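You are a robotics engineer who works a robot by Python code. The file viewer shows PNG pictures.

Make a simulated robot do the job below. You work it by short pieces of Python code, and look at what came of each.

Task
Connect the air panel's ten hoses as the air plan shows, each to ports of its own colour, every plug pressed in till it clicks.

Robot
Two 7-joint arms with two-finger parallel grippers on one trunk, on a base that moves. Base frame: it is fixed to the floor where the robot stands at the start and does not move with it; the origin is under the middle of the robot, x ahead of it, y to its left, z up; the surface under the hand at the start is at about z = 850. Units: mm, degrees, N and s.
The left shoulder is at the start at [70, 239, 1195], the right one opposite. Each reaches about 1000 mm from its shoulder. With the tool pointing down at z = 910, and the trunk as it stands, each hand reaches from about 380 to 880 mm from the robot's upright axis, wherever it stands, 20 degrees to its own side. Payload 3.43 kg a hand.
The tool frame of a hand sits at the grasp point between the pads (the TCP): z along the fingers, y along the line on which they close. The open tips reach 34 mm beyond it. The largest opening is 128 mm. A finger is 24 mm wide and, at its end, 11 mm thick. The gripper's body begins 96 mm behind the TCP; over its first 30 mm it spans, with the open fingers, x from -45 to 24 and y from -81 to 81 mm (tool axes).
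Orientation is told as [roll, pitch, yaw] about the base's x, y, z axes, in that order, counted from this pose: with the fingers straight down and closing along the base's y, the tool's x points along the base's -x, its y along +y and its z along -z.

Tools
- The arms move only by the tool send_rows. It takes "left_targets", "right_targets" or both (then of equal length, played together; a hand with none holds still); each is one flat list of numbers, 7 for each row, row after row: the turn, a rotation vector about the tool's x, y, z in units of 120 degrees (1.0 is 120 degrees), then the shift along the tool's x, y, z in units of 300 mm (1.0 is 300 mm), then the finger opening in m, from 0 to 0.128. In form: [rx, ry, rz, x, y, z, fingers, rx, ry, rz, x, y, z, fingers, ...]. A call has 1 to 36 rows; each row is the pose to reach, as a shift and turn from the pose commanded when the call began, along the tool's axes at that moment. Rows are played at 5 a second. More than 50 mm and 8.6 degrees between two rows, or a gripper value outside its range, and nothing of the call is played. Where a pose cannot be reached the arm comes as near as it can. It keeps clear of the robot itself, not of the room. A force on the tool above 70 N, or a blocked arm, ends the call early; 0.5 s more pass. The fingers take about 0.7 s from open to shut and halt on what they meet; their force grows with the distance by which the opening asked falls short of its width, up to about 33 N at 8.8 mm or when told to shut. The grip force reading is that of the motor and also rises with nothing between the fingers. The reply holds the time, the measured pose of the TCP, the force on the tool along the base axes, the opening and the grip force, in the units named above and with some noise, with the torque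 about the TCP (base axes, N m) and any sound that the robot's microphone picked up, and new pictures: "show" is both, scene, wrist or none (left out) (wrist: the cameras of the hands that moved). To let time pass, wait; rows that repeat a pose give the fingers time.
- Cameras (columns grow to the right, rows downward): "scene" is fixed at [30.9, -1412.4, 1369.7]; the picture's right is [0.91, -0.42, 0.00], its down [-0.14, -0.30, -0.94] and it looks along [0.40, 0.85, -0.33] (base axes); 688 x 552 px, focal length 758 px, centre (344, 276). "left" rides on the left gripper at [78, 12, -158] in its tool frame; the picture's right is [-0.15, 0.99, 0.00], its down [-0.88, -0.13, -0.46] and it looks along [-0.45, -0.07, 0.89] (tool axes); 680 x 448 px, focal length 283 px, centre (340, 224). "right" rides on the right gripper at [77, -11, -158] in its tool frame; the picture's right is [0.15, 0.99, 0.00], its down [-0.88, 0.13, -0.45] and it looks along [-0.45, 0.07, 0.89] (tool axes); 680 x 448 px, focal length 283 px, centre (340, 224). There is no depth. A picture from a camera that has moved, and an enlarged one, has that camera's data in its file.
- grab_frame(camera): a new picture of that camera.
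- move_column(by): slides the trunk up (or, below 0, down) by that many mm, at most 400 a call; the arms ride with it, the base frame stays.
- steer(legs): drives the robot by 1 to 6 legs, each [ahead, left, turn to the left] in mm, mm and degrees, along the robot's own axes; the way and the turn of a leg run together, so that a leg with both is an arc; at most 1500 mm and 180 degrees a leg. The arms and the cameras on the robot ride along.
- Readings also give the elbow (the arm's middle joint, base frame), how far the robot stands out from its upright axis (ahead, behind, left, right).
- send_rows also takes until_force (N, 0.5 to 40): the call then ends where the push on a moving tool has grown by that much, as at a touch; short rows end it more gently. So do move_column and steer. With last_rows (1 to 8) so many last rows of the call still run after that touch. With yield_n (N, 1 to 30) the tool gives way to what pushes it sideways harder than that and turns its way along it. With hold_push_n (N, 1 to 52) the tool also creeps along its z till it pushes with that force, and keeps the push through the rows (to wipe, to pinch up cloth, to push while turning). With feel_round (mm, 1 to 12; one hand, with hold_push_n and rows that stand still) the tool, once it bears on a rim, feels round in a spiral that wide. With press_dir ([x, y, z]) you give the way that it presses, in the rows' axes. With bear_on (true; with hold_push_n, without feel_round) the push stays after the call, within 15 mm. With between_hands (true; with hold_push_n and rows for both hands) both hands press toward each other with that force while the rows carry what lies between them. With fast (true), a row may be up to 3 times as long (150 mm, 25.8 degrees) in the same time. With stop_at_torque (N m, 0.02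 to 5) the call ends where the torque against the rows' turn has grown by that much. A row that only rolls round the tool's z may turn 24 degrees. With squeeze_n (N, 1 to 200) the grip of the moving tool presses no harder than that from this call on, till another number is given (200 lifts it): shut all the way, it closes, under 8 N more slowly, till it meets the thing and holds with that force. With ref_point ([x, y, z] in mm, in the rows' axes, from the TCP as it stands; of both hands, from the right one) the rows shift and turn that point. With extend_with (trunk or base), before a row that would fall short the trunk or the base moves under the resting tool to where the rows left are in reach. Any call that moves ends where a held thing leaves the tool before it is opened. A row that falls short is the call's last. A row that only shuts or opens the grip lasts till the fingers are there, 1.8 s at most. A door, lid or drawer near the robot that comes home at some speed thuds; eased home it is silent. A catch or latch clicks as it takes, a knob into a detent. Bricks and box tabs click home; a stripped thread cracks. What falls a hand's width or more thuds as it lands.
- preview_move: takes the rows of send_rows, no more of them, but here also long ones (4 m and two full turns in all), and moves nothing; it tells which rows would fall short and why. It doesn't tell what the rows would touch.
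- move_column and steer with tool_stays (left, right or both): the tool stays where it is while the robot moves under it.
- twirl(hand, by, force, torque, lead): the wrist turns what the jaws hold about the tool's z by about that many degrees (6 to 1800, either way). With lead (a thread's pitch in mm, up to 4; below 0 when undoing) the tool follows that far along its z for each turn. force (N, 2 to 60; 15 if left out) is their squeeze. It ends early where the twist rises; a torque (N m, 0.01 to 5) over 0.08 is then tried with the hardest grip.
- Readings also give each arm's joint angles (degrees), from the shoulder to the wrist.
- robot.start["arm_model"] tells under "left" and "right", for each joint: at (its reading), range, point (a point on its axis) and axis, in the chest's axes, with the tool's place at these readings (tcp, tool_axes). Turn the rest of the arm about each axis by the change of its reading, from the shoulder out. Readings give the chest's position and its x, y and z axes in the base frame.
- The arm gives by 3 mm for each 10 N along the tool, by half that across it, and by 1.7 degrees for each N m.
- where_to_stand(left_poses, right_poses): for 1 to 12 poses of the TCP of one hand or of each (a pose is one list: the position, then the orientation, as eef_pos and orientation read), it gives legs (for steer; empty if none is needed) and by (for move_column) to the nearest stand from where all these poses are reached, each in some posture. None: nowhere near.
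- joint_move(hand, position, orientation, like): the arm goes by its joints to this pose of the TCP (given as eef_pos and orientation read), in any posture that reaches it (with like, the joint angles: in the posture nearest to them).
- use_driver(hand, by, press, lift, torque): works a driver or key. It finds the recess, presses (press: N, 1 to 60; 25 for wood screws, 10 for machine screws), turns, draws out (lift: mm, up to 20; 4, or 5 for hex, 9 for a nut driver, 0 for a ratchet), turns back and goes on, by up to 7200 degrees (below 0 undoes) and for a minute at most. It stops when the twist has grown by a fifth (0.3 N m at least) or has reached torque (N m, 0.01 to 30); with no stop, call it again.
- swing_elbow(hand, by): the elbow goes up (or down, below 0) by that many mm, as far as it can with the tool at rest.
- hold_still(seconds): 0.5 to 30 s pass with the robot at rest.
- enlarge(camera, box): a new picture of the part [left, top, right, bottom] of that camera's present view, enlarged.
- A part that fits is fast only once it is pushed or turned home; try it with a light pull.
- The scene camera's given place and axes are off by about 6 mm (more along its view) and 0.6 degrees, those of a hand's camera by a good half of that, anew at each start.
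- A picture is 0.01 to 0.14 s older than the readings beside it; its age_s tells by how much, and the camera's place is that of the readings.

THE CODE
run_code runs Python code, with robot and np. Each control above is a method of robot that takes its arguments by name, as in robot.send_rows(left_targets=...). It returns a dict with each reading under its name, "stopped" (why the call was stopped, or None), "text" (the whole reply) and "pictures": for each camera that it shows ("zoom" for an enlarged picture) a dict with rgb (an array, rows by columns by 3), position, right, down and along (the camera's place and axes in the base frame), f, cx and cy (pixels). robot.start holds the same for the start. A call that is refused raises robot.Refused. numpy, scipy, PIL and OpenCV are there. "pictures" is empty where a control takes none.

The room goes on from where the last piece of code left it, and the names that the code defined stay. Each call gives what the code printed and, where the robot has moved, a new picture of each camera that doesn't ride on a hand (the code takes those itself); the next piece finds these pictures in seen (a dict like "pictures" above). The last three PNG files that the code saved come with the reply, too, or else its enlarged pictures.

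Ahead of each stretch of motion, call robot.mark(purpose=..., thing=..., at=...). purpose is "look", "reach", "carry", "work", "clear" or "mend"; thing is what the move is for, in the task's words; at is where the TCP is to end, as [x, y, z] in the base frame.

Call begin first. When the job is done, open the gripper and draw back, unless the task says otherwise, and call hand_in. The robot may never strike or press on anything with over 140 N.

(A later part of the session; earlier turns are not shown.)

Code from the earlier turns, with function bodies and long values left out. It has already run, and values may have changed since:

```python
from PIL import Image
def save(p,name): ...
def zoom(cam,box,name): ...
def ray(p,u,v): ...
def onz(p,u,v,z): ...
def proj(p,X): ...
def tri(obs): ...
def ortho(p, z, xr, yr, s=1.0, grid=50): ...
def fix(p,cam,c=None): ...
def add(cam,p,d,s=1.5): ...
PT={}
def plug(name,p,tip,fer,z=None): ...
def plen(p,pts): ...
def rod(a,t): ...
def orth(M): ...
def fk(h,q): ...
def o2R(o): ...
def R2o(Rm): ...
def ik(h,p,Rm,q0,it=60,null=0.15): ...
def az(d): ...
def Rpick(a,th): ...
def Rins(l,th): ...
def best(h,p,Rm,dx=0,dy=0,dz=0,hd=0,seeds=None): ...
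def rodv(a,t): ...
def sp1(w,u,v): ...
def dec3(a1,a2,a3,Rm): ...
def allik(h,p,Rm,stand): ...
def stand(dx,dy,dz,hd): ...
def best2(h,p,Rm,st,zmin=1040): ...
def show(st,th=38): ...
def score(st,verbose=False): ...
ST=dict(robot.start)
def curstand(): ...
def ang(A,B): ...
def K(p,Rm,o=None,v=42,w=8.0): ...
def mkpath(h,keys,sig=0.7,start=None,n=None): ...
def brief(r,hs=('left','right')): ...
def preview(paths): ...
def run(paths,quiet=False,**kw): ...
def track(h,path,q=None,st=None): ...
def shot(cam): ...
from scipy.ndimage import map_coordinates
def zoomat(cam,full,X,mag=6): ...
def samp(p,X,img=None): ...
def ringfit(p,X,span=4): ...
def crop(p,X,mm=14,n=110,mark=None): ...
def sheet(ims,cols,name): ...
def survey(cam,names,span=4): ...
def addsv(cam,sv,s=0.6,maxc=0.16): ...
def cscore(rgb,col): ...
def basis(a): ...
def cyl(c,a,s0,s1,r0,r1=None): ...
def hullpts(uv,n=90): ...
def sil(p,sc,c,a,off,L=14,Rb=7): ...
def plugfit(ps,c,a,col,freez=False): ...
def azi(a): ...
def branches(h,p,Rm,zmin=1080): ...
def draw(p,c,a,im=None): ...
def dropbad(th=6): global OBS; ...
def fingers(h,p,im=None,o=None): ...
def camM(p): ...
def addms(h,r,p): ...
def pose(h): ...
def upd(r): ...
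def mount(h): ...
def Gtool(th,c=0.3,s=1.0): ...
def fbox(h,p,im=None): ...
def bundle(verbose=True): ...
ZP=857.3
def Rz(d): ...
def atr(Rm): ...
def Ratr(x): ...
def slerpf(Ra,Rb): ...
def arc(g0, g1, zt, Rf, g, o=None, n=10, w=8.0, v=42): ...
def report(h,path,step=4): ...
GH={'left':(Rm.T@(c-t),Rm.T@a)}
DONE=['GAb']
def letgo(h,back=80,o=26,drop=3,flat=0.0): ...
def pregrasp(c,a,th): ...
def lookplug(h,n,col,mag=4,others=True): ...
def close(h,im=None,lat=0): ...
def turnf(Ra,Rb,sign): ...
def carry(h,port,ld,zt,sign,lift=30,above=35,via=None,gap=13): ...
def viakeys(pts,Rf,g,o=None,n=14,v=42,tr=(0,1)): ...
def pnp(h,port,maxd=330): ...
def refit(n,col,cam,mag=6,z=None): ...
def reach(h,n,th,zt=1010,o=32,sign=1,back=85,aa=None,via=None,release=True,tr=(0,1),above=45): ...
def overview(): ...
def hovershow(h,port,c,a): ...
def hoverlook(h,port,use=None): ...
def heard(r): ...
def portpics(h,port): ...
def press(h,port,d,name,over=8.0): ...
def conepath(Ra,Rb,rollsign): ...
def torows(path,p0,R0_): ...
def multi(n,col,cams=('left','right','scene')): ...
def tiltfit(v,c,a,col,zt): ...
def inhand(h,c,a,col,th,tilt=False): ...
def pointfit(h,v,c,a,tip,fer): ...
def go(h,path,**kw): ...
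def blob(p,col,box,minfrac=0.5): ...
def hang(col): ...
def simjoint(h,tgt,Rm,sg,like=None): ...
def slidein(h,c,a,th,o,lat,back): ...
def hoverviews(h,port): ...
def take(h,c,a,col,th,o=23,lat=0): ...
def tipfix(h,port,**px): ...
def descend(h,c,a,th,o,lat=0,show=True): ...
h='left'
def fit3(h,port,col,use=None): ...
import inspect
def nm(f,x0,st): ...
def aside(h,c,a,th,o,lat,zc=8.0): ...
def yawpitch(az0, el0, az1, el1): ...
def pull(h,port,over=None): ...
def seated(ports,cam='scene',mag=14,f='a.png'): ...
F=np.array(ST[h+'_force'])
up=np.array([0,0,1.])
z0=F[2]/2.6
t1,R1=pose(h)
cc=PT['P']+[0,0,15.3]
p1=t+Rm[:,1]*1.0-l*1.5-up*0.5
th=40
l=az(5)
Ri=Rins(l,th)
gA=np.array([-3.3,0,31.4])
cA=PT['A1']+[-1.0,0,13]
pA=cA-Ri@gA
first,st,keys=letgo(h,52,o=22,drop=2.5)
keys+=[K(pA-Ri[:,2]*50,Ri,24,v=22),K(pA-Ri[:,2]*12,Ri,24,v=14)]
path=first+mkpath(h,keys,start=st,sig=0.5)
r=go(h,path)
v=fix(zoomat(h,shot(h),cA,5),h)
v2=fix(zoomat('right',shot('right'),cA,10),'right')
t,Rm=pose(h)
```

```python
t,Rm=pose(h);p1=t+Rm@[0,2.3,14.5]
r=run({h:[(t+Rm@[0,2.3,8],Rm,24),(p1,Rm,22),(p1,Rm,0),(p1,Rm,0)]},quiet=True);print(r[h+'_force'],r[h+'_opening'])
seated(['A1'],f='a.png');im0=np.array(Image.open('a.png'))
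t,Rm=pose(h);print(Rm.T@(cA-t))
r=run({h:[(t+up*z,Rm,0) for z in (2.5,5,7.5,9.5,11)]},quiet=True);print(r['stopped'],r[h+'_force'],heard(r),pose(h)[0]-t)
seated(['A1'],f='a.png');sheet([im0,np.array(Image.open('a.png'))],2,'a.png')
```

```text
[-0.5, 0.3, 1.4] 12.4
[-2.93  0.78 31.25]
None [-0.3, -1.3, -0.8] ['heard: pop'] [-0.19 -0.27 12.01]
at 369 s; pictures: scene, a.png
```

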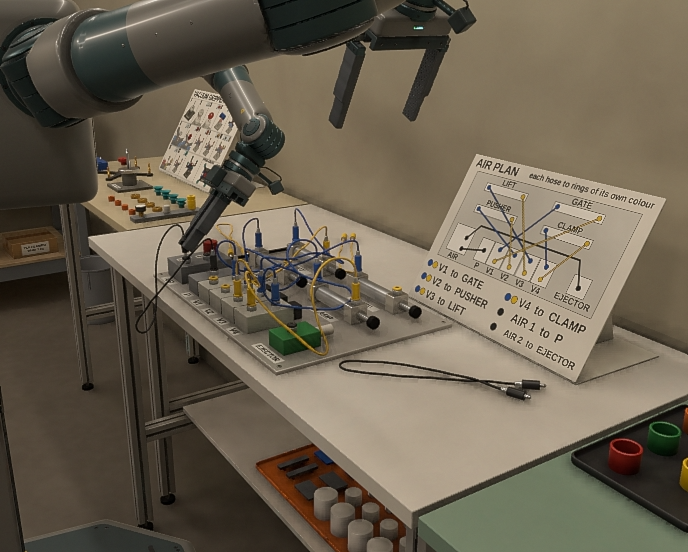

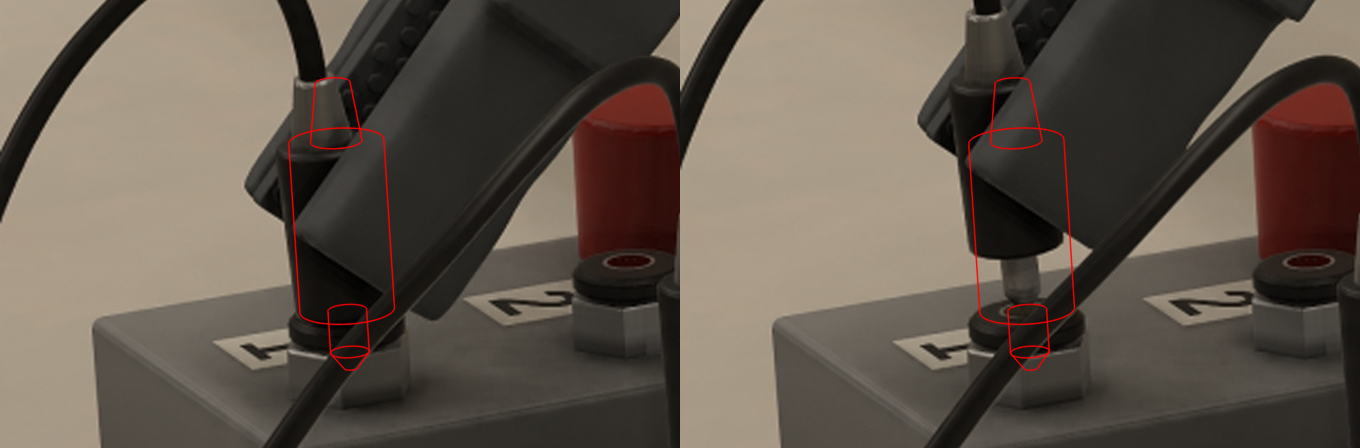

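```python
t,Rm=pose(h);tip=PT['A1']+[-0.3,0,1.0];R2=Rins(l,44)@(Rins(l,40).T@Rm);dR=R2@Rm.T
t2=tip+dR@(t-tip)+[0.4,0,0]
robot.mark(purpose='work',thing='black hose plug into AIR 1 port',at=(t2-up*10.5).tolist())
zs=[0,3,6,9,12,14.5,17,19,20.5]
r=run({h:[(t2-up*z+l*0.06*max(0,z-5),R2,0) for z in zs]},until_force=37,quiet=True);print(r['stopped'],r[h+'_force'],heard(r),pose(h)[0]-t)
def pull(h,port,over=None):
    t1,Rm=pose(h);up=max(0,ST[h+'_force'][2])/2.75+1.6
    r=run({h:[(t1+[0,0,z],Rm,0) for z in ((up*.4,up*.8,up,up) if up>5 else (up,up))]},quiet=True);print('pull: F',r[h+'_force'],'rose',round(pose(h)[0][2]-t1[2],1),heard(r))
    if port not in DONE: DONE.append(port)
if heard(r) and not r['stopped']: pull(h,'A1')
seated(['A1'],f='a.png')
z1=zoom('right',[270,205,340,275],'b.png')
```

```text
None [-2.9, 2.8, 27.1] ['heard: snap'] [  4.17  -0.44 -13.04]
pull: F [-3.0, -2.2, -4.2] rose -0.5 []
at 372 s; pictures: scene, a.png, b.png
```

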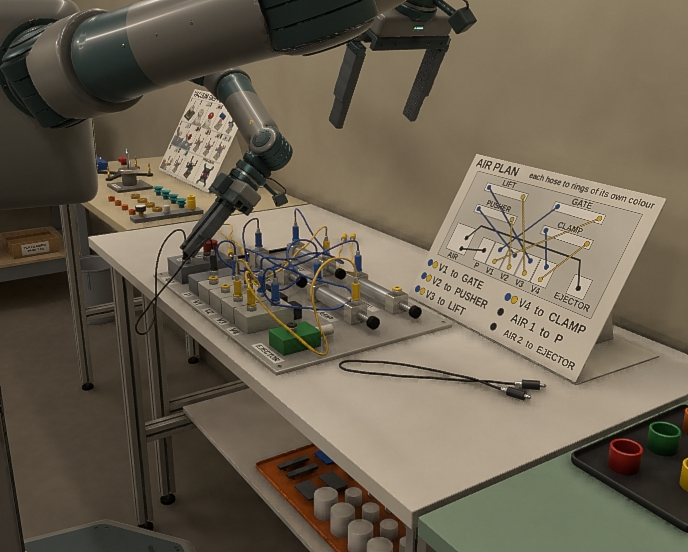

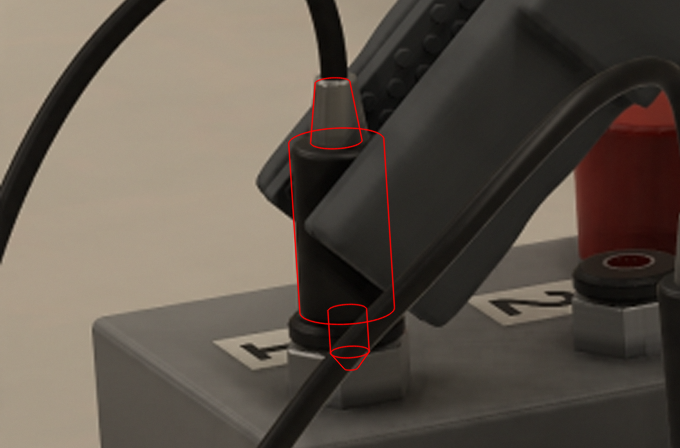

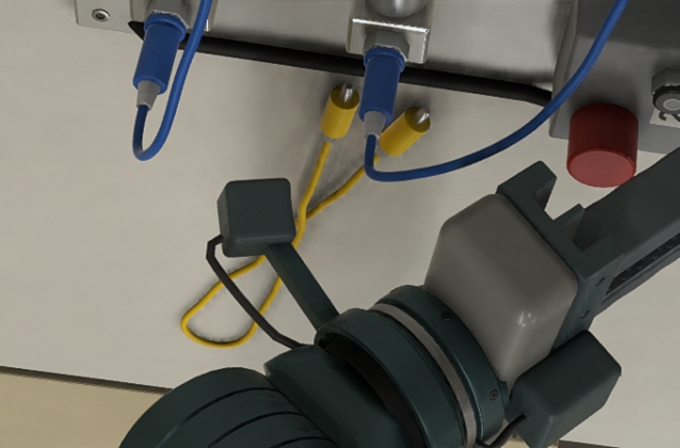

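```python
Z1=fix(z1,'right');plug('Y1b',Z1,(349,88),(329,143));plug('Y1a',Z1,(428,113),(380,152))
refit('Y1b','Y','right',14);refit('Y1a','Y','right',14)
TH=38
path,pg=reach(h,'Y1b',TH,zt=1030,o=22,sign=1,back=100);report(h,path)
for p,Rm,o in path[::2]: print(np.round(p+Rm@Gtool(TH)),np.round(atr(Rm)),'cam',np.round(p+Rm@[78,12,-158]))
z=zoom('right',[290,230,312,250],'a.png')
```

```text
Y1b [522.87 161.96 857.3 ] az -89.9 len 48.1
Y1a [491.09 163.4  857.3 ] az -109.0 len 43.2
Y1b right [523.2  157.83 857.3 ] -90.0 0.55
Y1a right [490.63 161.76 857.3 ] -105.7 0.59
rows 25 max err 0.0 min margin 19 min elbow z 1191 end q [ 50.  72. -77. 103. -50.  50. -88.]
every row is in reach
[356.  22. 920.] [-175.   45. -180.] cam [549.  28. 995.]
[372.  23. 936.] [-175.   45. -180.] cam [ 565.   29. 1011.]
[411.  28. 976.] [-175.   44. -179.] cam [ 603.   32. 1053.]
[ 432.   38. 1004.] [-173.   38. -169.] cam [ 614.   33. 1102.]
[ 442.   55. 1018.] [-166.   30. -151.] cam [ 604.   41. 1147.]
[ 456.   76. 1026.] [-152.   24. -125.] cam [ 590.   62. 1183.]
[ 470.   99. 1029.] [-130.   22.  -92.] cam [ 575.   93. 1208.]
[ 485.  123. 1028.] [-109.   25.  -59.] cam [ 558.  132. 1222.]
[ 499.  146. 1019.] [-97.  32. -36.] cam [ 542.  177. 1219.]
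[511. 166. 995.] [-91.  40. -18.] cam [ 527.  223. 1193.]
[520. 180. 949.] [-90.  49.  -5.] cam [ 515.  266. 1138.]
[523. 175. 901.] [-90.  52.  -0.] cam [ 511.  272. 1084.]
[523. 170. 885.] [-90.  52.  -0.] cam [ 511.  267. 1068.]
at 372 s; pictures: scene, a.png
```

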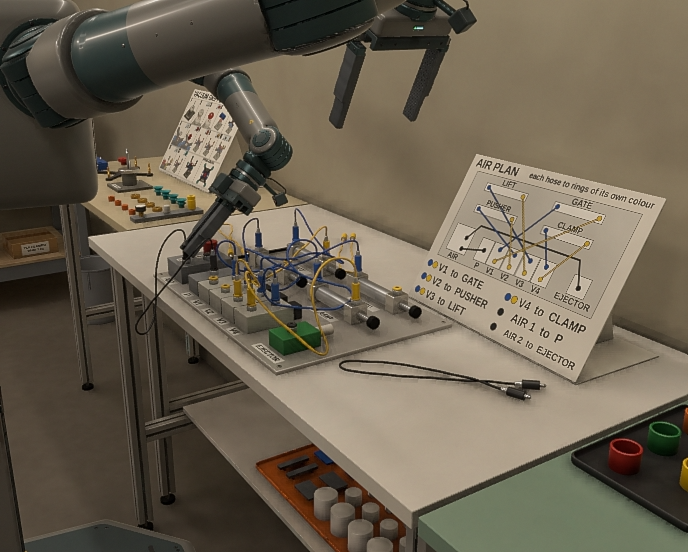

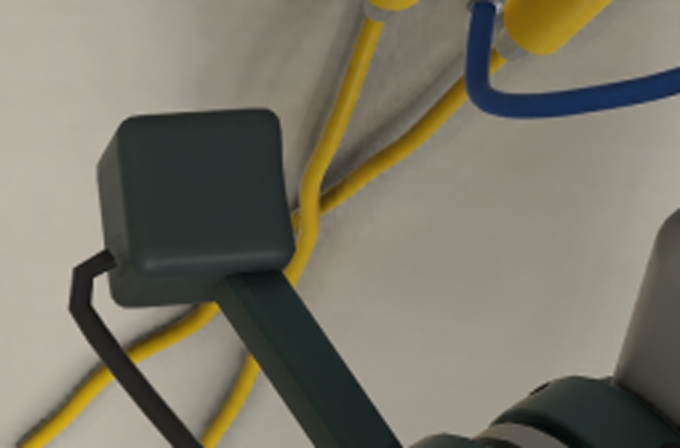

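```python
robot.mark(purpose='reach',thing='yellow hose plug',at=pg.tolist())
r=go(h,path)
c,a=lookplug(h,'Y1b','Y');seated(['A1','P'],f='a.png')
```

```text
t 377.9 stopped: None
  left [523.5, 189.1, 910.6] [-0.1, 52.3, 89.7] F [0.4, -0.6, -0.9] T [0.01, 0.01, 0.03] open 23.0 grip 0.0 q [66.4, 72.1, -98.6, 104.4, -42.9, 45.1, -93.9] elb [268.7, 526.0, 1222.2]
  | left joints allow a turn about the tool's z of: [80.0, -290.0]
Y1b was [523.2  157.83 857.3 ] -90.0 now [524.89 159.34 857.3 ] -90.3 score 0.66
at 378 s; pictures: scene, pf.png, a.png
```

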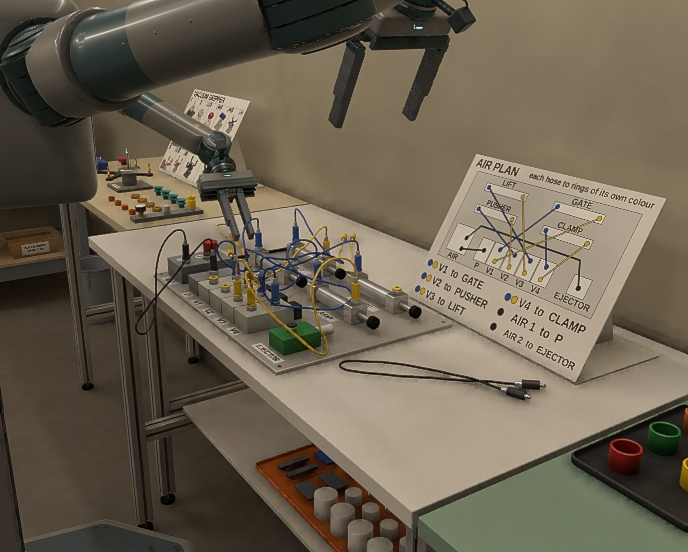

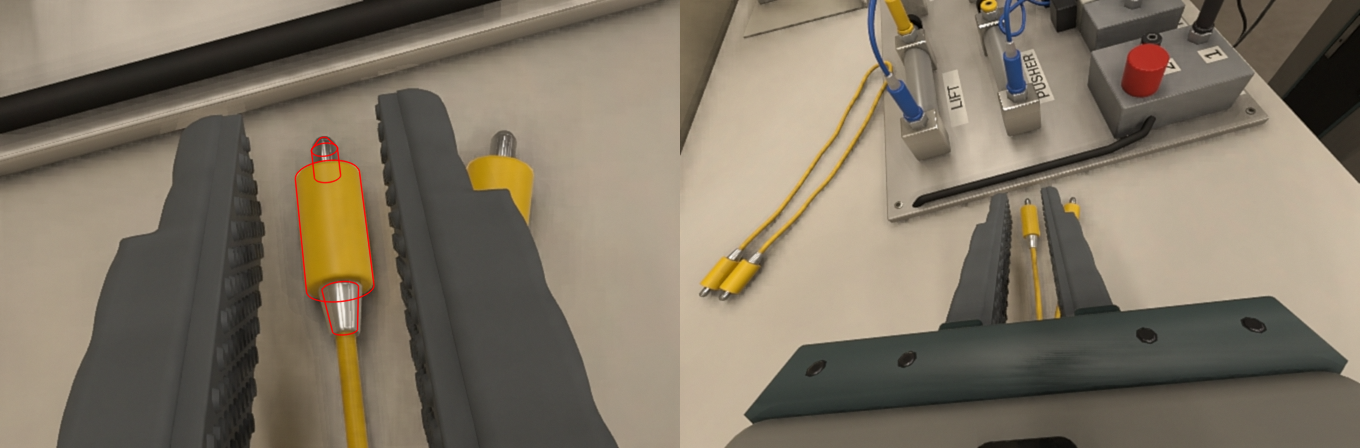

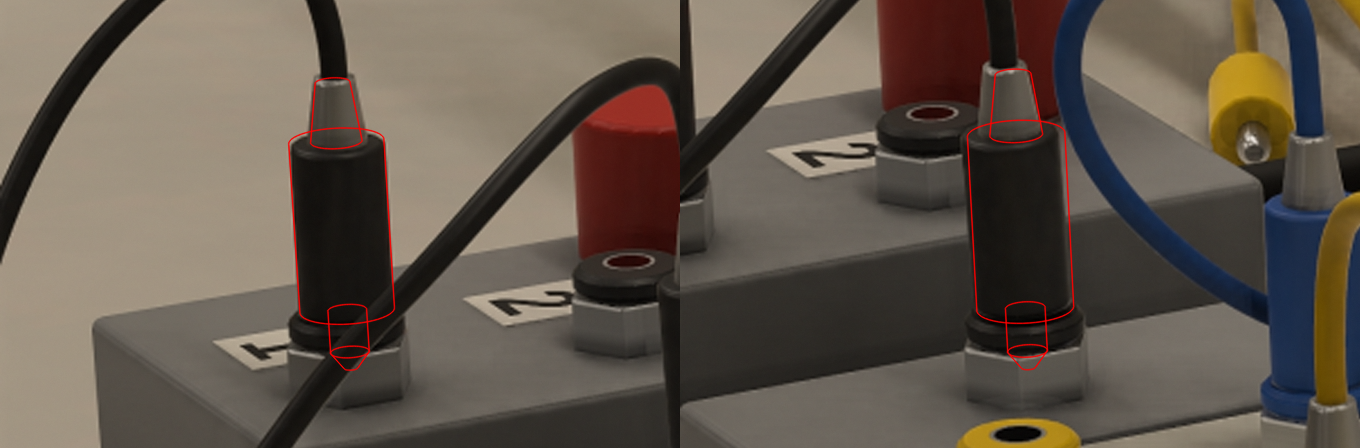

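```python
ok=take(h,c,a,'Y',TH,21,-0.5);print(ok,GH[h],Gtool(TH))
path=carry(h,'V2y',48,1080,-1,via=[[505,150,990],[450,40,1075],[400,-100,1050]]);report(h,path)
for p,Rm,o in path[::2]: print(np.round(p+Rm@GH[h][0]),np.round(atr(Rm)),'cam',np.round(p+Rm@[78,12,-158]))
```

```text
down: stopped [-0.14  0.77  0.92] F [0.9, -0.3, -0.7] C1 z 850.7
tilt fit -9.6 0.72 flat score 0.72
in tool [-5.78  0.67 30.99] [ 0.61 -0.01  0.79]
closed 12.1 32.8 [0.9, -0.4, 0.2]
True (array([-5.78,  0.  , 30.99]), array([0.61, 0.  , 0.79])) [-6.22  0.   30.76]
rows 25 max err 0.0 min margin 14 min elbow z 1196 end q [  77.   29. -100.  122.  -82.   54.  133.]
every row is in reach
[525. 160. 866.] [-90.  52.   0.] cam [ 513.  257. 1048.]
[522. 159. 909.] [-92.  51.  -7.] cam [ 523.  253. 1093.]
[513. 155. 959.] [-96.  50. -25.] cam [ 546.  244. 1143.]
[ 500.  144. 1001.] [-100.   49.  -43.] cam [ 564.  229. 1178.]
[ 483.  114. 1039.] [-104.   47.  -61.] cam [ 574.  198. 1205.]
[ 463.   70. 1066.] [-109.   46.  -79.] cam [ 576.  154. 1218.]
[ 443.   23. 1074.] [-113.   44.  -98.] cam [ 572.  112. 1209.]
[ 425.  -26. 1068.] [-117.   43. -116.] cam [ 563.   68. 1189.]
[ 408.  -75. 1057.] [-121.   41. -135.] cam [ 551.   28. 1166.]
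[ 396. -114. 1037.] [-126.   40. -153.] cam [ 537.   -1. 1137.]
[ 388. -144.  994.] [-130.   39. -172.] cam [ 523.  -20. 1091.]
[ 385. -154.  950.] [-132.   38. -180.] cam [ 516.  -27. 1048.]
[ 385. -155.  937.] [-132.   38. -180.] cam [ 516.  -27. 1034.]
at 382 s; pictures: scene, pf.png, pg.png
```

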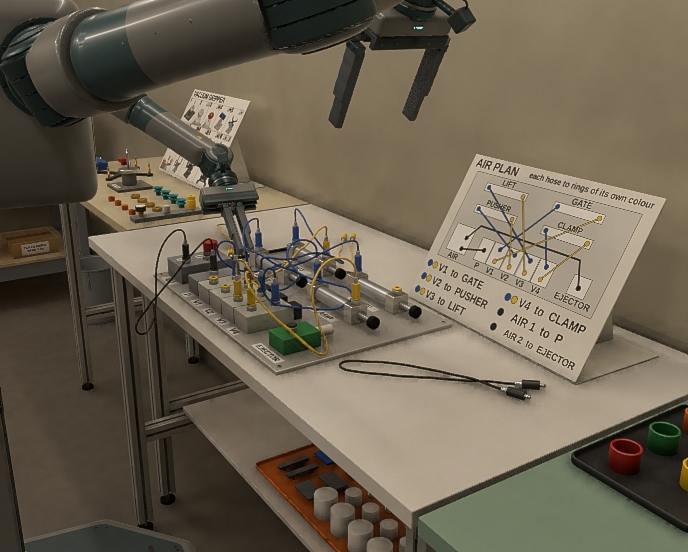

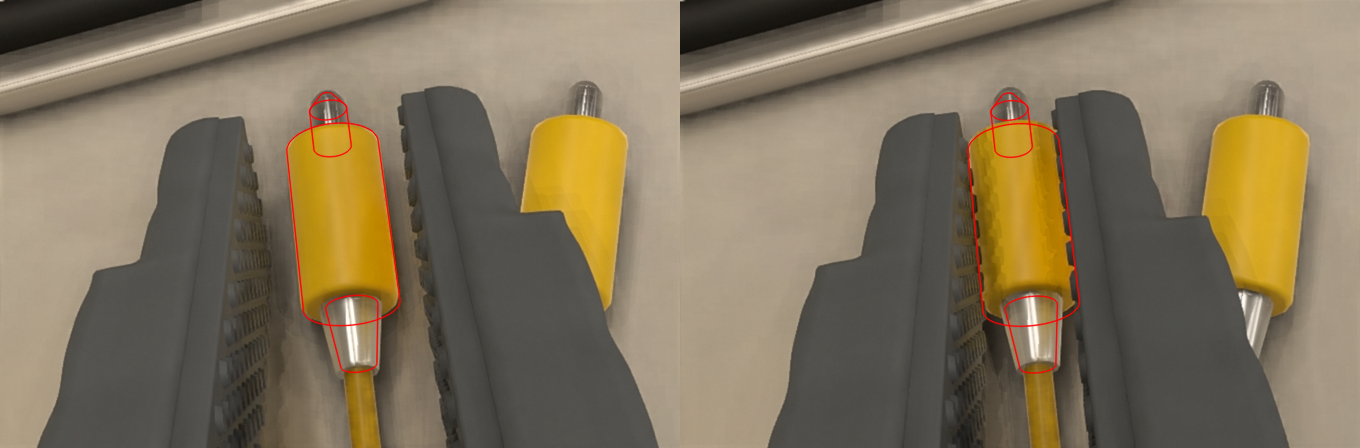

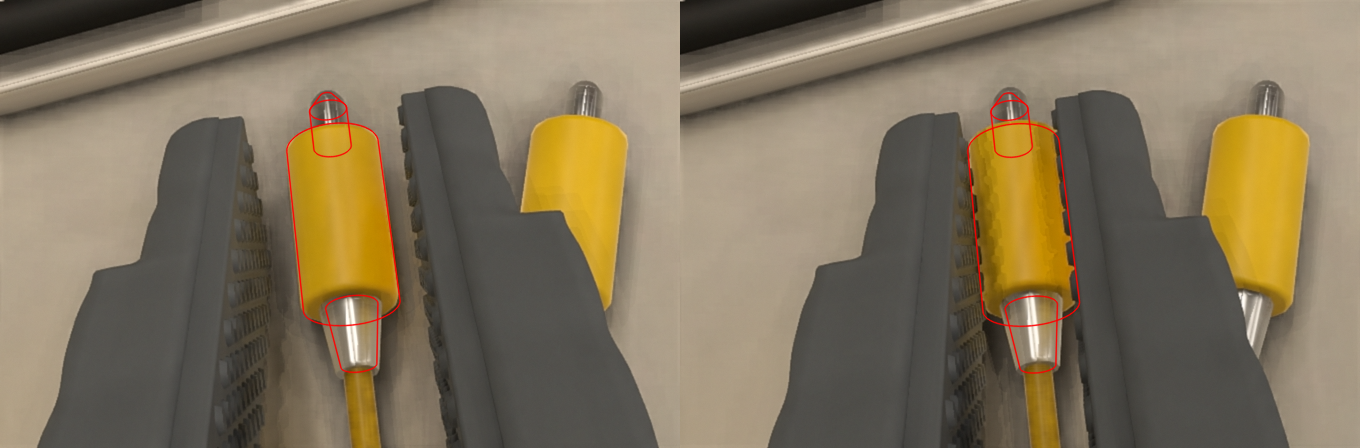

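```python
robot.mark(purpose='carry',thing='yellow hose plug to V2 yellow port',at=path[-1][0].tolist())
r=go(h,path)
d=hoverlook(h,'V2y');z1=zoom('right',[250,130,430,280],'b.png')
```

```text
t 387.4 stopped: None
  left [401.4, -138.5, 957.9] [0.1, -38.0, -132.0] F [-0.3, 0.0, 0.6] T [0.03, -0.02, 0.02] open 12.0 grip 33.6 q [103.4, 16.2, -133.2, 122.9, -54.7, 21.5, 114.3] elb [532.6, 224.1, 1363.9]
  | left joints allow a turn about the tool's z of: [300.0, -110.0]
 ring left 0.006 [-0.08  0.33 -0.26] ok
 ring scene 0.032 [-0.18  0.02 -0.09] ok
 ring right 0.012 [ 0.11 -0.65 -0.62] ok
 depth scene 1.25 score 0.53 -0.01
 depth right 0.75 score 0.41 -0.18
lambda 0.75 port - tip [ -0.62   1.45 -11.93] axis [ 0. -0. -1.]
at 388 s; pictures: scene, pf.png, b.png
```

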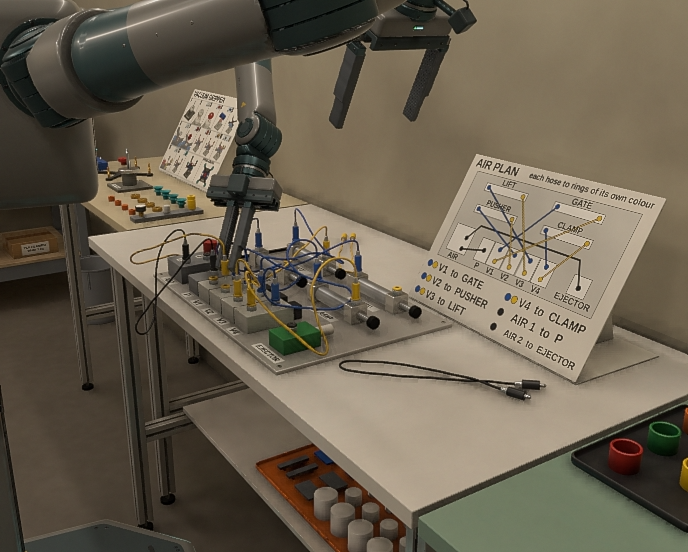

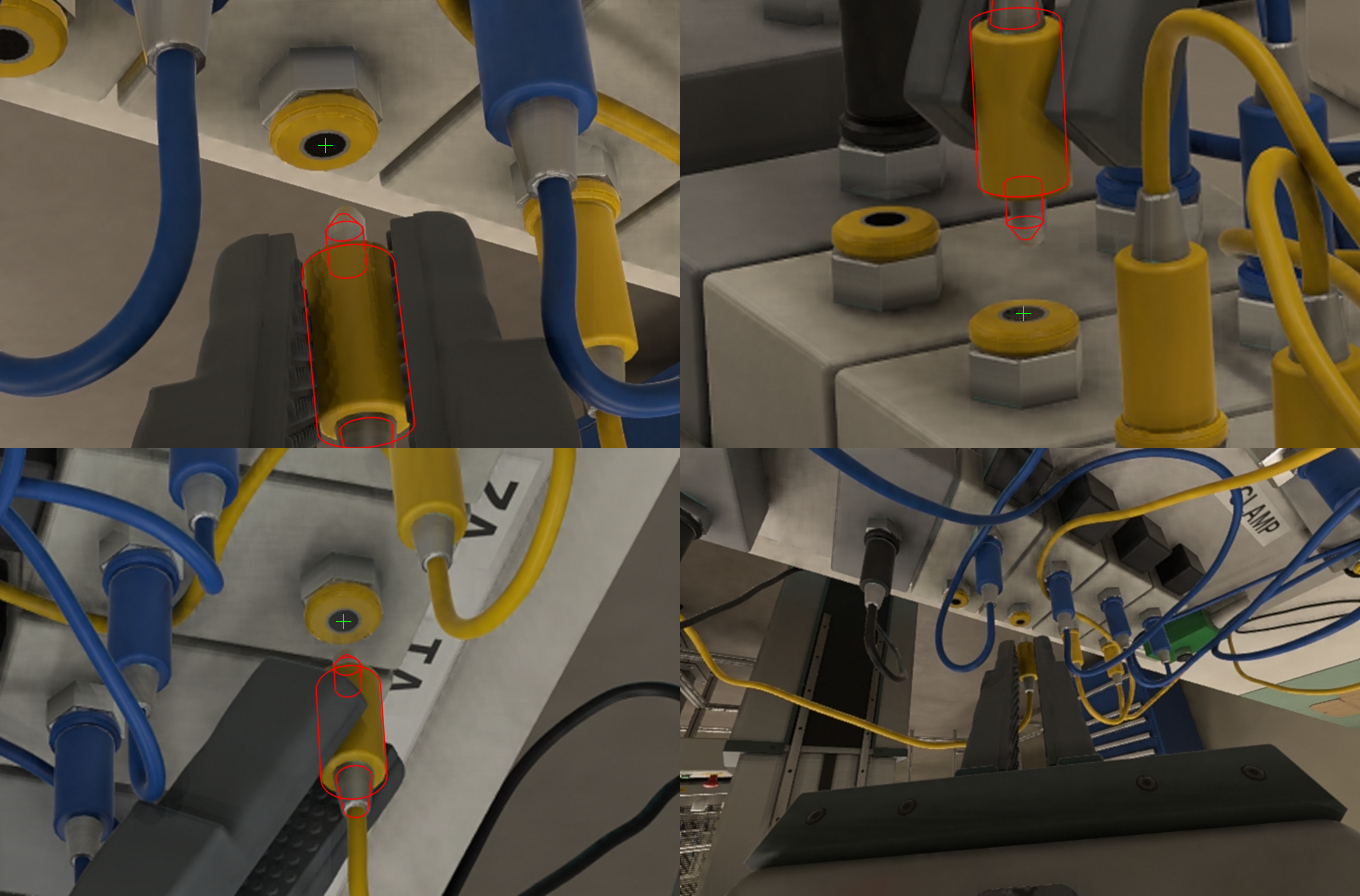

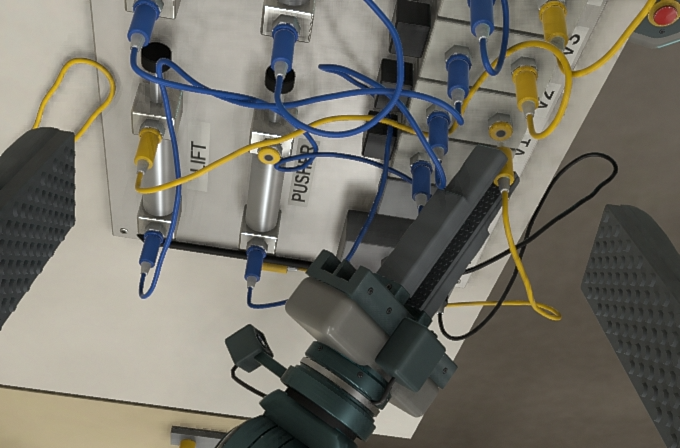

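```python
ok=press(h,'V2y',d+[0,0,0.3],'yellow hose plug into V2 yellow port',over=9);print(ok)
seated(['V2y'],f='a.png')
z1=zoom('right',[295,200,355,240],'b.png')
```

```text
press: stopped None sank 21.1 of 21.1 F [-1.1, -1.6, 27.6] ['heard: snap']
pull: F [0.8, -3.5, -6.5] rose 0.7 []
True
at 391 s; pictures: scene, pf.png, a.png, b.png
```

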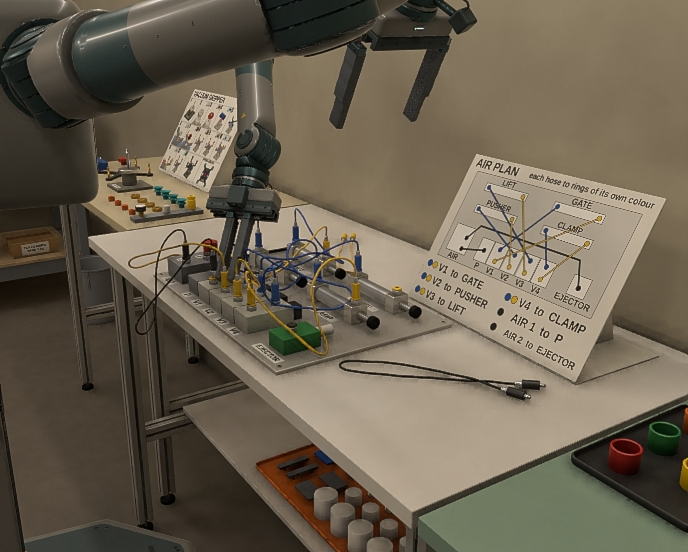

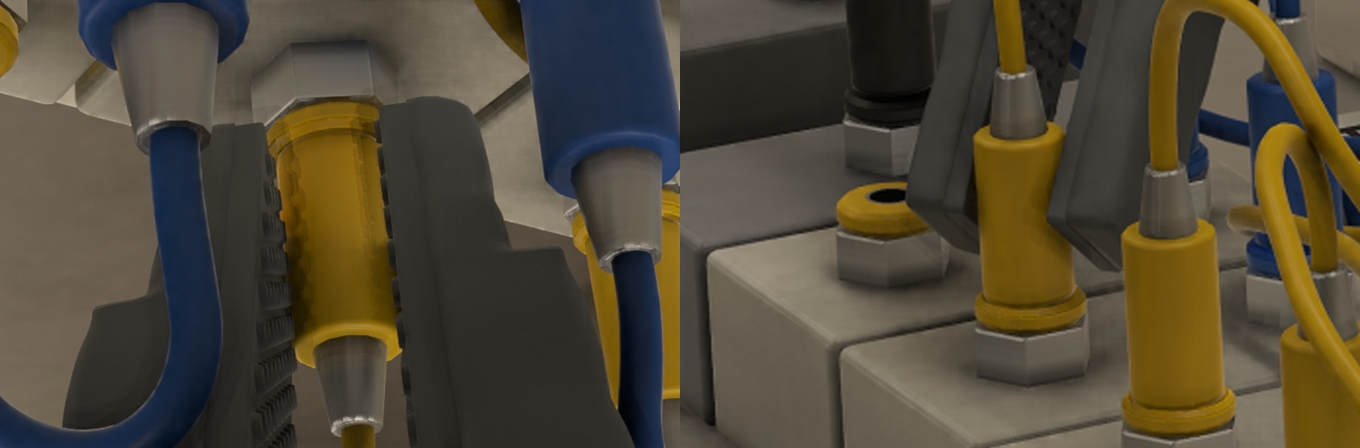

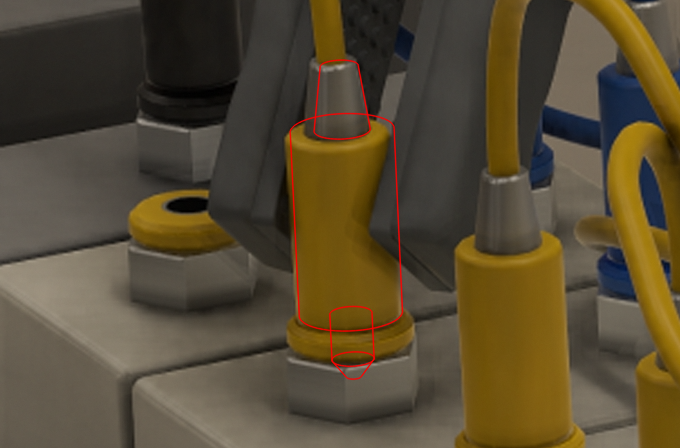

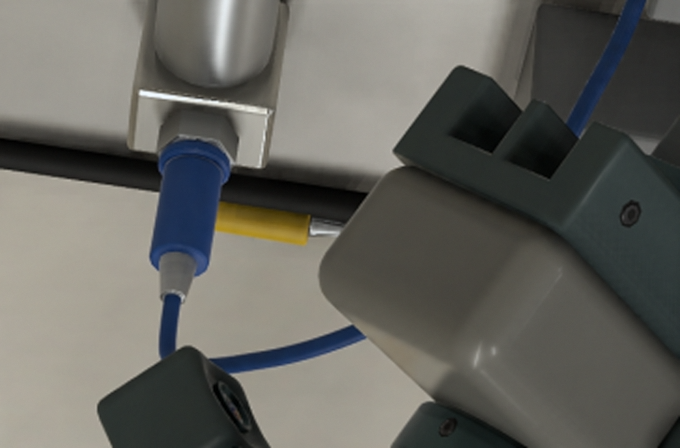

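```python
Z1=fix(z1,'right')
print('plug rear face top',onz(Z1,308,230,ZP),'far',onz(Z1,220,218,ZP),'ferrule',onz(Z1,340,229,ZP), 'lower edge',onz(Z1,260,240,ZP+4))
print('supply hose',onz(Z1,60,163,862),onz(Z1,300,199,862))
sl=shot('left');save(sl,'a.png')
z2=zoom('scene',[205,235,275,291],'b.png')
```

```text
plug rear face top [477.1  127.09 857.3 ] far [500.22 130.87 857.3 ] ferrule [469.29 123.37 857.3 ] lower edge [488.84 130.9  861.3 ]
supply hose [545.23 116.95 862.  ] [483.58 108.22 862.  ]
at 391 s; pictures: a.png, b.png
```

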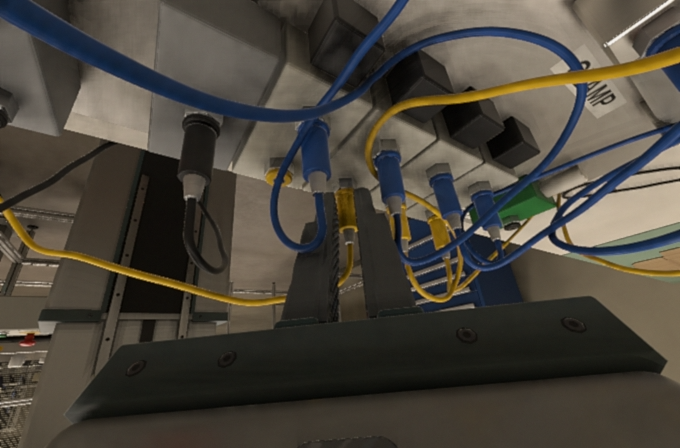

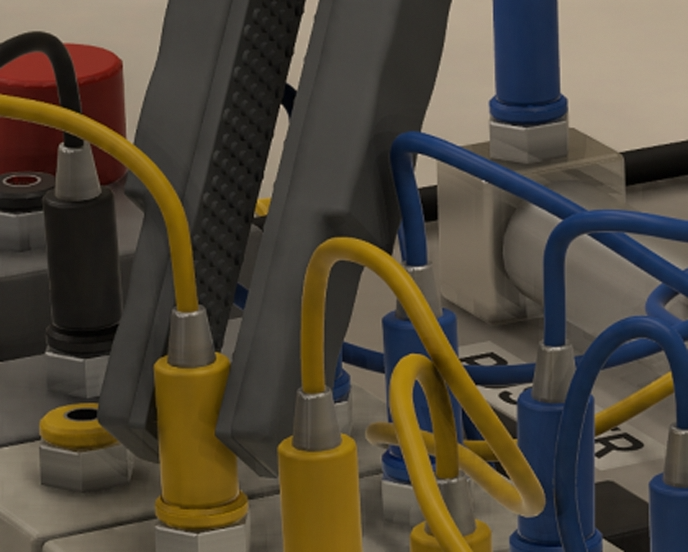

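```python
z1=zoom('right',[335,175,415,228],'a.png');Z1=fix(z1,'right')
z2=zoom('scene',[120,215,230,303],'b.png');Z2=fix(z2,'scene')
e=az(8);print('edge pts',[np.round(onz(fix(zoomat('right',shot('right'),X,14),'right'),340,224,857)) for X in ()])
```

```text
edge pts []
at 391 s; pictures: a.png, b.png
```

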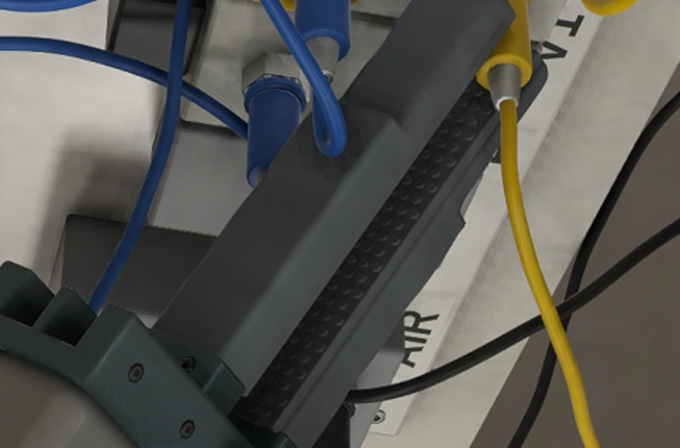

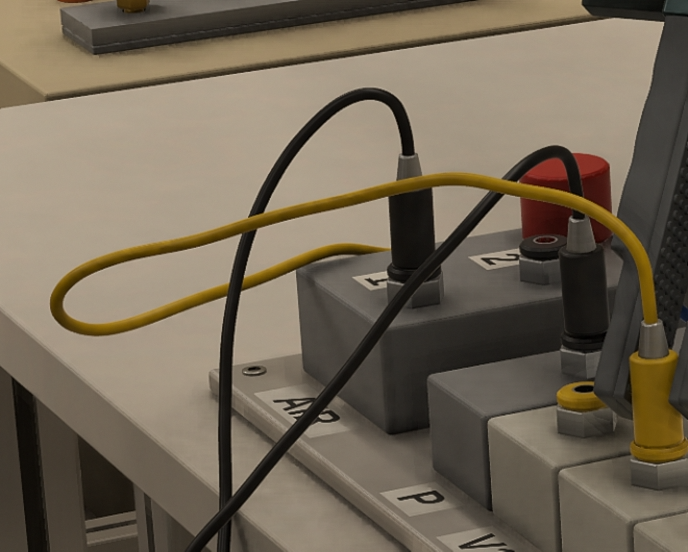

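```python
z1=zoom('right',[330,215,420,274],'a.png');Z1=fix(z1,'right')
def trace(pA,ptsA,pB,col='Y'):
    # for pixels in A, walk along the ray and report heights where B sees the colour
    sc=cscore(pB['rgb'],col);out=[]
    for uv in ptsA:
        o=pA['position'];d=onz(pA,*uv,850)-o;ss=np.linspace(0.6,1.0,400);X=o+ss[:,None]*d;q=proj(pB,X)
        val=map_coordinates(sc,[q[:,1]-.5,q[:,0]-.5],order=1,cval=-1);k=np.where(val>0.6*max(0.3,val.max()))[0]
        gs=np.split(k,np.where(np.diff(k)>1)[0]+1) if len(k) else []
        print(uv,[np.round(X[int(g_.mean())]) for g_ in gs])
trace(Z2,[(380,250),(340,248),(300,260),(260,277),(200,298),(140,320),(100,330),(57,303),(100,265),(200,237),(300,209),(450,179)],Z1)
```

```text
(380, 250) [array([326., -74., 942.])]
(340, 248) [array([317., -62., 941.])]
(300, 260) [array([308., -48., 934.]), array([330.,  60., 899.])]
(260, 277) [array([299., -32., 925.]), array([316.,  59., 896.])]
(200, 298) [array([284., -10., 914.]), array([294.,  45., 896.])]
(140, 320) [array([269.,  11., 902.]), array([274.,  37., 894.])]
(100, 330) [array([260.,  30., 894.])]
(57, 303) [array([246.,  19., 908.])]
(100, 265) [array([256.,  -7., 927.]), array([257.,  -0., 925.])]
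(200, 237) [array([283., -24., 938.])]
(300, 209) [array([308., -52., 951.]), array([314., -23., 942.])]
(450, 179) [array([ 341., -103.,  970.])]
at 391 s; pictures: a.png
```

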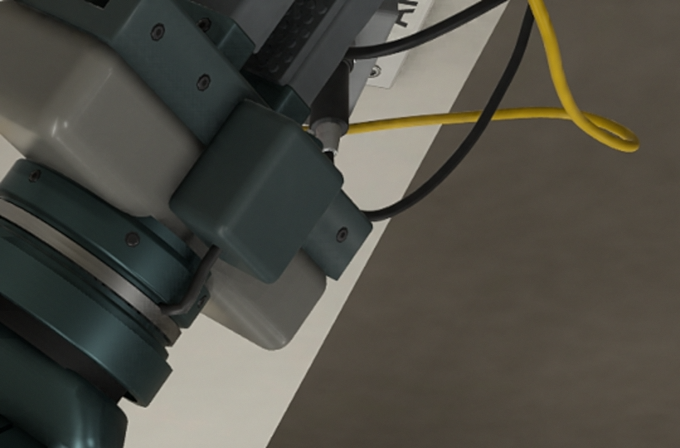

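```python
for pos,aa in (((490,170),30),((470,185),42),((440,205),55),((520,190),30)):
    for th in (40,48,55):
        cc=np.array([*pos,ZP]);pg,pre,Rp=pregrasp(cc,az(aa),th)
        print(pos,aa,th,'L',branches('left',pg,Rp,1050),'   R',branches('right',pg,Rp,1050))
for ld in (-70,-35,0,35,60):
    Ri=Rins(az(ld),42);p=PT['PUy']+[0,0,20]-Ri@Gtool(42);print('PUy',ld,'L',branches('left',p,Ri,1050),'   R',branches('right',p,Ri,1050))
```

```text
(490, 170) 30 40 L  0 [  79   28 -143  141 -162  114  161]   ||    0 [  79   28 -143  141   18 -114  -19]    R  2 [  73  -19 -121  103 -161   85  112]   ||   10 [  57  -12 -108  103    7  -89  -89]
(490, 170) 30 48 L  1 [  76   39 -130  142 -161  107  145]   ||    1 [  71   42 -124  142   17 -109  -40]    R  7 [  67  -15 -110  101 -157   85   97]   ||   10 [  57  -12 -102  101   16  -89  -95]
(490, 170) 30 55 L  2 [  77   44 -125  142 -155   99  139]   ||    2 [  77   44 -125  142   25  -99  -41]    R  9 [  59  -13  -99   98 -155   89   82]   ||   10 [  55  -13  -96   98   22  -91 -102]
(470, 185) 42 40 L -   ||    0 [  82   21 -146  140   34 -113    0]    R  1 [  80  -21 -127  106 -163   74  114]   ||   13 [  57   -9 -107  106    7  -80  -97]
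(470, 185) 42 48 L  2 [  76   36 -130  142 -152  112  159]   ||    2 [  76   36 -130  142   28 -112  -21]    R  7 [  70  -15 -113  103 -156   76   92]   ||   12 [  57  -10 -102  103   17  -82 -104]
(470, 185) 42 55 L  1 [  77   42 -125  142 -149  104  152]   ||    1 [  77   42 -125  142   31 -104  -28]    R 10 [  59  -12  -99  100 -153   83   73]   ||   11 [  55  -12  -96  100   24  -85 -111]
(440, 205) 55 40 L  0 [  83   19 -146  139 -133  111 -167]   ||    0 [  83   19 -146  139   47 -111   13]    R -   ||   15 [  58   -8 -107  107    9  -71 -106]
(440, 205) 55 48 L -   ||    2 [  80   32 -135  142   40 -111   -2]    R  7 [  70  -14 -113  104 -156   68   83]   ||   13 [  57  -10 -102  104   19  -74 -114]
(440, 205) 55 55 L  1 [  76   42 -125  143 -142  108  166]   ||    1 [  76   42 -125  143   38 -108  -14]    R 11 [  55  -12  -96  101 -153   79   58]   ||   11 [  55  -12  -96  101   27  -79 -122]
(520, 190) 30 40 L  0 [  82   32 -144  138 -164  107  156]   ||    5 [  79   35 -139  138   14 -109  -29]    R  3 [  73  -19 -120   97 -161   80  108]   ||    9 [  58  -13 -105   97    8  -85  -92]
(520, 190) 30 48 L  5 [  86   37 -141  139 -159   97  150]   ||    5 [  74   46 -124  139   17 -102  -44]    R  7 [  67  -16 -108   95 -156   81   93]   ||    9 [ 57 -14 -99  95  17 -85 -99]
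(520, 190) 30 55 L  5 [  80   48 -125  138 -154   93  134]   ||    5 [  80   48 -125  138   26  -93  -46]    R  8 [  59  -15  -97   92 -154   85   78]   ||    8 [  56  -15  -94   92   23  -87 -106]
PUy -70 L 15 [  92   -7 -121   81  -72  100   13]   ||    6 [  87   -4 -114   81  101 -107 -165]    R 38 [ 74  32 -96 105 -76  48 131]   ||   38 [ 74  32 -96 105 104 -48 -49]
PUy -35 L 19 [  92   -2 -124   71  -54   95   28]   ||   19 [  92   -2 -124   71  126  -95 -152]    R 41 [ 78  19 -98  83 -57  73  90]   ||   41 [ 78  19 -98  83 123 -73 -90]
PUy 0 L 28 [  89   11 -118   74  -46   87   51]   ||   28 [  89   11 -118   74  134  -87 -129]    R 23 [  86    1 -115   64  -46   89   54]   ||   23 [  86    1 -115   64  134  -89 -126]
PUy 35 L 42 [  80   29 -102   88  -54   73   83]   ||   38 [ 77  29 -97  88 122 -76 -95]    R 10 [  85  -12 -115   55  -60  104   30]   ||   10 [  85  -12 -115   55  120 -104 -150]
PUy 60 L 42 [ 62  39 -77 102 -74  70 114]   ||   42 [ 62  39 -77 102 106 -70 -66]    R  6 [  86  -16 -116   60  -70  107   15]   ||    6 [  86  -16 -116   60  110 -107 -165]
at 391 s; pictures: none, as the robot has not moved
```

```python
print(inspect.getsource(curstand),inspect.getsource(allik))
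def br2(h,p,Rm,dz=0,dx=0,zmin=1050):
    ch,C=curstand();Q,E,mg=allik(h,p,Rm,(ch+[dx,0,dz],C));out=[]
    for sg in (1,-1):
        k=(Q[:,5]*sg>0)&(E[:,2]>zmin)&(Q[:,1]<90)&(Q[:,2]<0)
        if k.any(): i=np.argmax(np.where(k,mg,-1));out.append('%2d %s'%(mg[i],np.round(Q[i]).astype(int)))
        else: out.append('-')
    return '  ||  '.join(out)
for pos,aa in (((490,170),30),((470,185),42),((440,205),55)):
    for th in (42,50):
        for dz in (80,150):
            cc=np.array([*pos,ZP]);pg,pre,Rp=pregrasp(cc,az(aa),th)
            print(pos,aa,th,dz,'L',br2('left',pg,Rp,dz))
```

```text
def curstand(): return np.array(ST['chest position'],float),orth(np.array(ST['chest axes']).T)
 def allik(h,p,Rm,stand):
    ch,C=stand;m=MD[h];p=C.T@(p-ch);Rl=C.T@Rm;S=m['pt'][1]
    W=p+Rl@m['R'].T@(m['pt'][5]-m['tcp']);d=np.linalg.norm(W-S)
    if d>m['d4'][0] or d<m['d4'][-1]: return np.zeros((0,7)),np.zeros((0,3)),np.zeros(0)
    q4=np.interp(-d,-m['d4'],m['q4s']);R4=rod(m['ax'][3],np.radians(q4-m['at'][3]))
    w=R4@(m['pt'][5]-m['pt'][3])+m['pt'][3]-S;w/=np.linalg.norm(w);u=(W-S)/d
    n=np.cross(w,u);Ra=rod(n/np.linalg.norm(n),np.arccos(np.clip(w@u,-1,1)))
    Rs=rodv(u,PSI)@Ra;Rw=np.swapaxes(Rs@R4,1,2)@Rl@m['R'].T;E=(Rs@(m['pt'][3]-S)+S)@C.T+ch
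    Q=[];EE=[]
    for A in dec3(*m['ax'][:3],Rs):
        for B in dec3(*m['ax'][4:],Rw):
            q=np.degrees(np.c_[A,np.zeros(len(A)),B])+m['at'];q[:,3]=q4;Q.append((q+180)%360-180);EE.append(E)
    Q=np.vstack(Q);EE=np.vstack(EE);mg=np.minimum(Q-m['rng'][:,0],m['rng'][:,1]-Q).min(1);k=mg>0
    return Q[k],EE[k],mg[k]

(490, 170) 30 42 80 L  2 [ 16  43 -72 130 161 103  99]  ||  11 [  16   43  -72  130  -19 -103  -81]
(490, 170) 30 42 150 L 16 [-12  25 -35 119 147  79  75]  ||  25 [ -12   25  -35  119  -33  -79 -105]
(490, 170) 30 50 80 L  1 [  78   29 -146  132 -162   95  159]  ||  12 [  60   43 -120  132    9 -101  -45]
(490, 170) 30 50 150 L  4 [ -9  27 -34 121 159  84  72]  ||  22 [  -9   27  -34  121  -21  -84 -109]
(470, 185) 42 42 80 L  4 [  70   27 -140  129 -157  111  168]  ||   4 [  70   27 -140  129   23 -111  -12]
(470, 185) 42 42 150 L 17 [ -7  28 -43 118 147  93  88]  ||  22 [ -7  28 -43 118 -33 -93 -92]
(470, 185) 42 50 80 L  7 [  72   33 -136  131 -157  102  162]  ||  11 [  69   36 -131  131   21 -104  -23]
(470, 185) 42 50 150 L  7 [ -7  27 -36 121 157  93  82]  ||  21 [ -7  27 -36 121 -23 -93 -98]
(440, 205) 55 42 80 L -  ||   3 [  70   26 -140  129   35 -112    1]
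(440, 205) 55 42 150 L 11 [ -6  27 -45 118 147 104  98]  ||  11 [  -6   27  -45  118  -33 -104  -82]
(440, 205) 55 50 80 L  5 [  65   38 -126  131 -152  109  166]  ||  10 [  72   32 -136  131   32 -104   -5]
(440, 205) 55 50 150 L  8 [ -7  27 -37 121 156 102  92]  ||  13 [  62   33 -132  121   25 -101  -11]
at 391 s; pictures: none, as the robot has not moved
```

```python
Rk=Rpick(az(-82),58);C1=np.array([-12,0,34.]);tgt=np.array([489,122,900.])
first,st,keys=letgo(h,105,o=19,drop=2.5);g0=keys[-1]['p']+st[1]@C1
ks=keys+viakeys([g0,[455,20,1035],[485,125,1000],tgt+[0,8,40]],turnf(st[1],Rk,1),C1,19,n=14)+[K(tgt-Rk@C1,Rk,19,v=22)]
path=first+mkpath(h,ks,start=st);report(h,path)
for p,Rm,o in path[::2]: print(np.round(p+Rm@C1),np.round(atr(Rm)),'cam',np.round(p+Rm@[78,12,-158]))
robot.mark(purpose='reach',thing='free plug of the V2 yellow hose, lying against the panel edge',at=(np.array([489,118,860])-Rk@C1).tolist())
r=go(h,path)
V=fix(zoomat(h,shot(h),np.array([480,118,857]),3),h);Z1=fix(zoom('right',[300,205,360,245],'b.png'),'right')
sheet([V['rgb'],Z1['rgb']],2,'a.png');seated(['V2y'],f='c.png')
```

```text
rows 27 max err 0.0 min margin 13 min elbow z 1212 end q [ 61.  71. -84. 128. -95.  50. -30.]
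every row is in reach
[ 380. -159.  914.] [-132.   38. -180.] cam [ 515.  -26. 1010.]
[ 389. -149.  932.] [-132.   38. -180.] cam [ 524.  -16. 1028.]
[ 412. -123.  975.] [-132.   38. -180.] cam [ 547.    9. 1072.]
[ 427.  -91. 1008.] [-132.   36. -171.] cam [ 569.   27. 1114.]
[ 435.  -58. 1022.] [-131.   31. -155.] cam [ 581.   34. 1146.]
[ 443.  -25. 1031.] [-128.   28. -138.] cam [ 585.   43. 1173.]
[ 452.    8. 1034.] [-122.   25. -117.] cam [ 582.   53. 1196.]
[ 461.   44. 1033.] [-113.   23.  -94.] cam [ 572.   71. 1212.]
[ 472.   83. 1024.] [-103.   23.  -69.] cam [ 557.   98. 1218.]
[ 481.  114. 1010.] [-93.  24. -45.] cam [ 537.  124. 1215.]
[486. 126. 990.] [-86.  27. -24.] cam [ 511.  137. 1200.]
[489. 129. 954.] [-83.  31.  -6.] cam [ 484.  148. 1166.]
[489. 125. 914.] [-82.  32.  -0.] cam [ 474.  148. 1125.]
[489. 122. 900.] [-82.  32.   0.] cam [ 474.  146. 1111.]
t 397.4 stopped: None
  left [486.6, 131.1, 939.1] [0.4, 31.8, 98.1] F [-0.7, 0.1, 0.6] T [-0.01, -0.02, -0.03] open 19.3 grip 0.1 q [93.8, 68.2, -123.0, 128.8, -92.6, 37.0, -28.0] elb [308.5, 515.6, 1285.7]
  | left joints allow a turn about the tool's z of: [140.0, -200.0]
at 397 s; pictures: scene, b.png, a.png, c.png
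```

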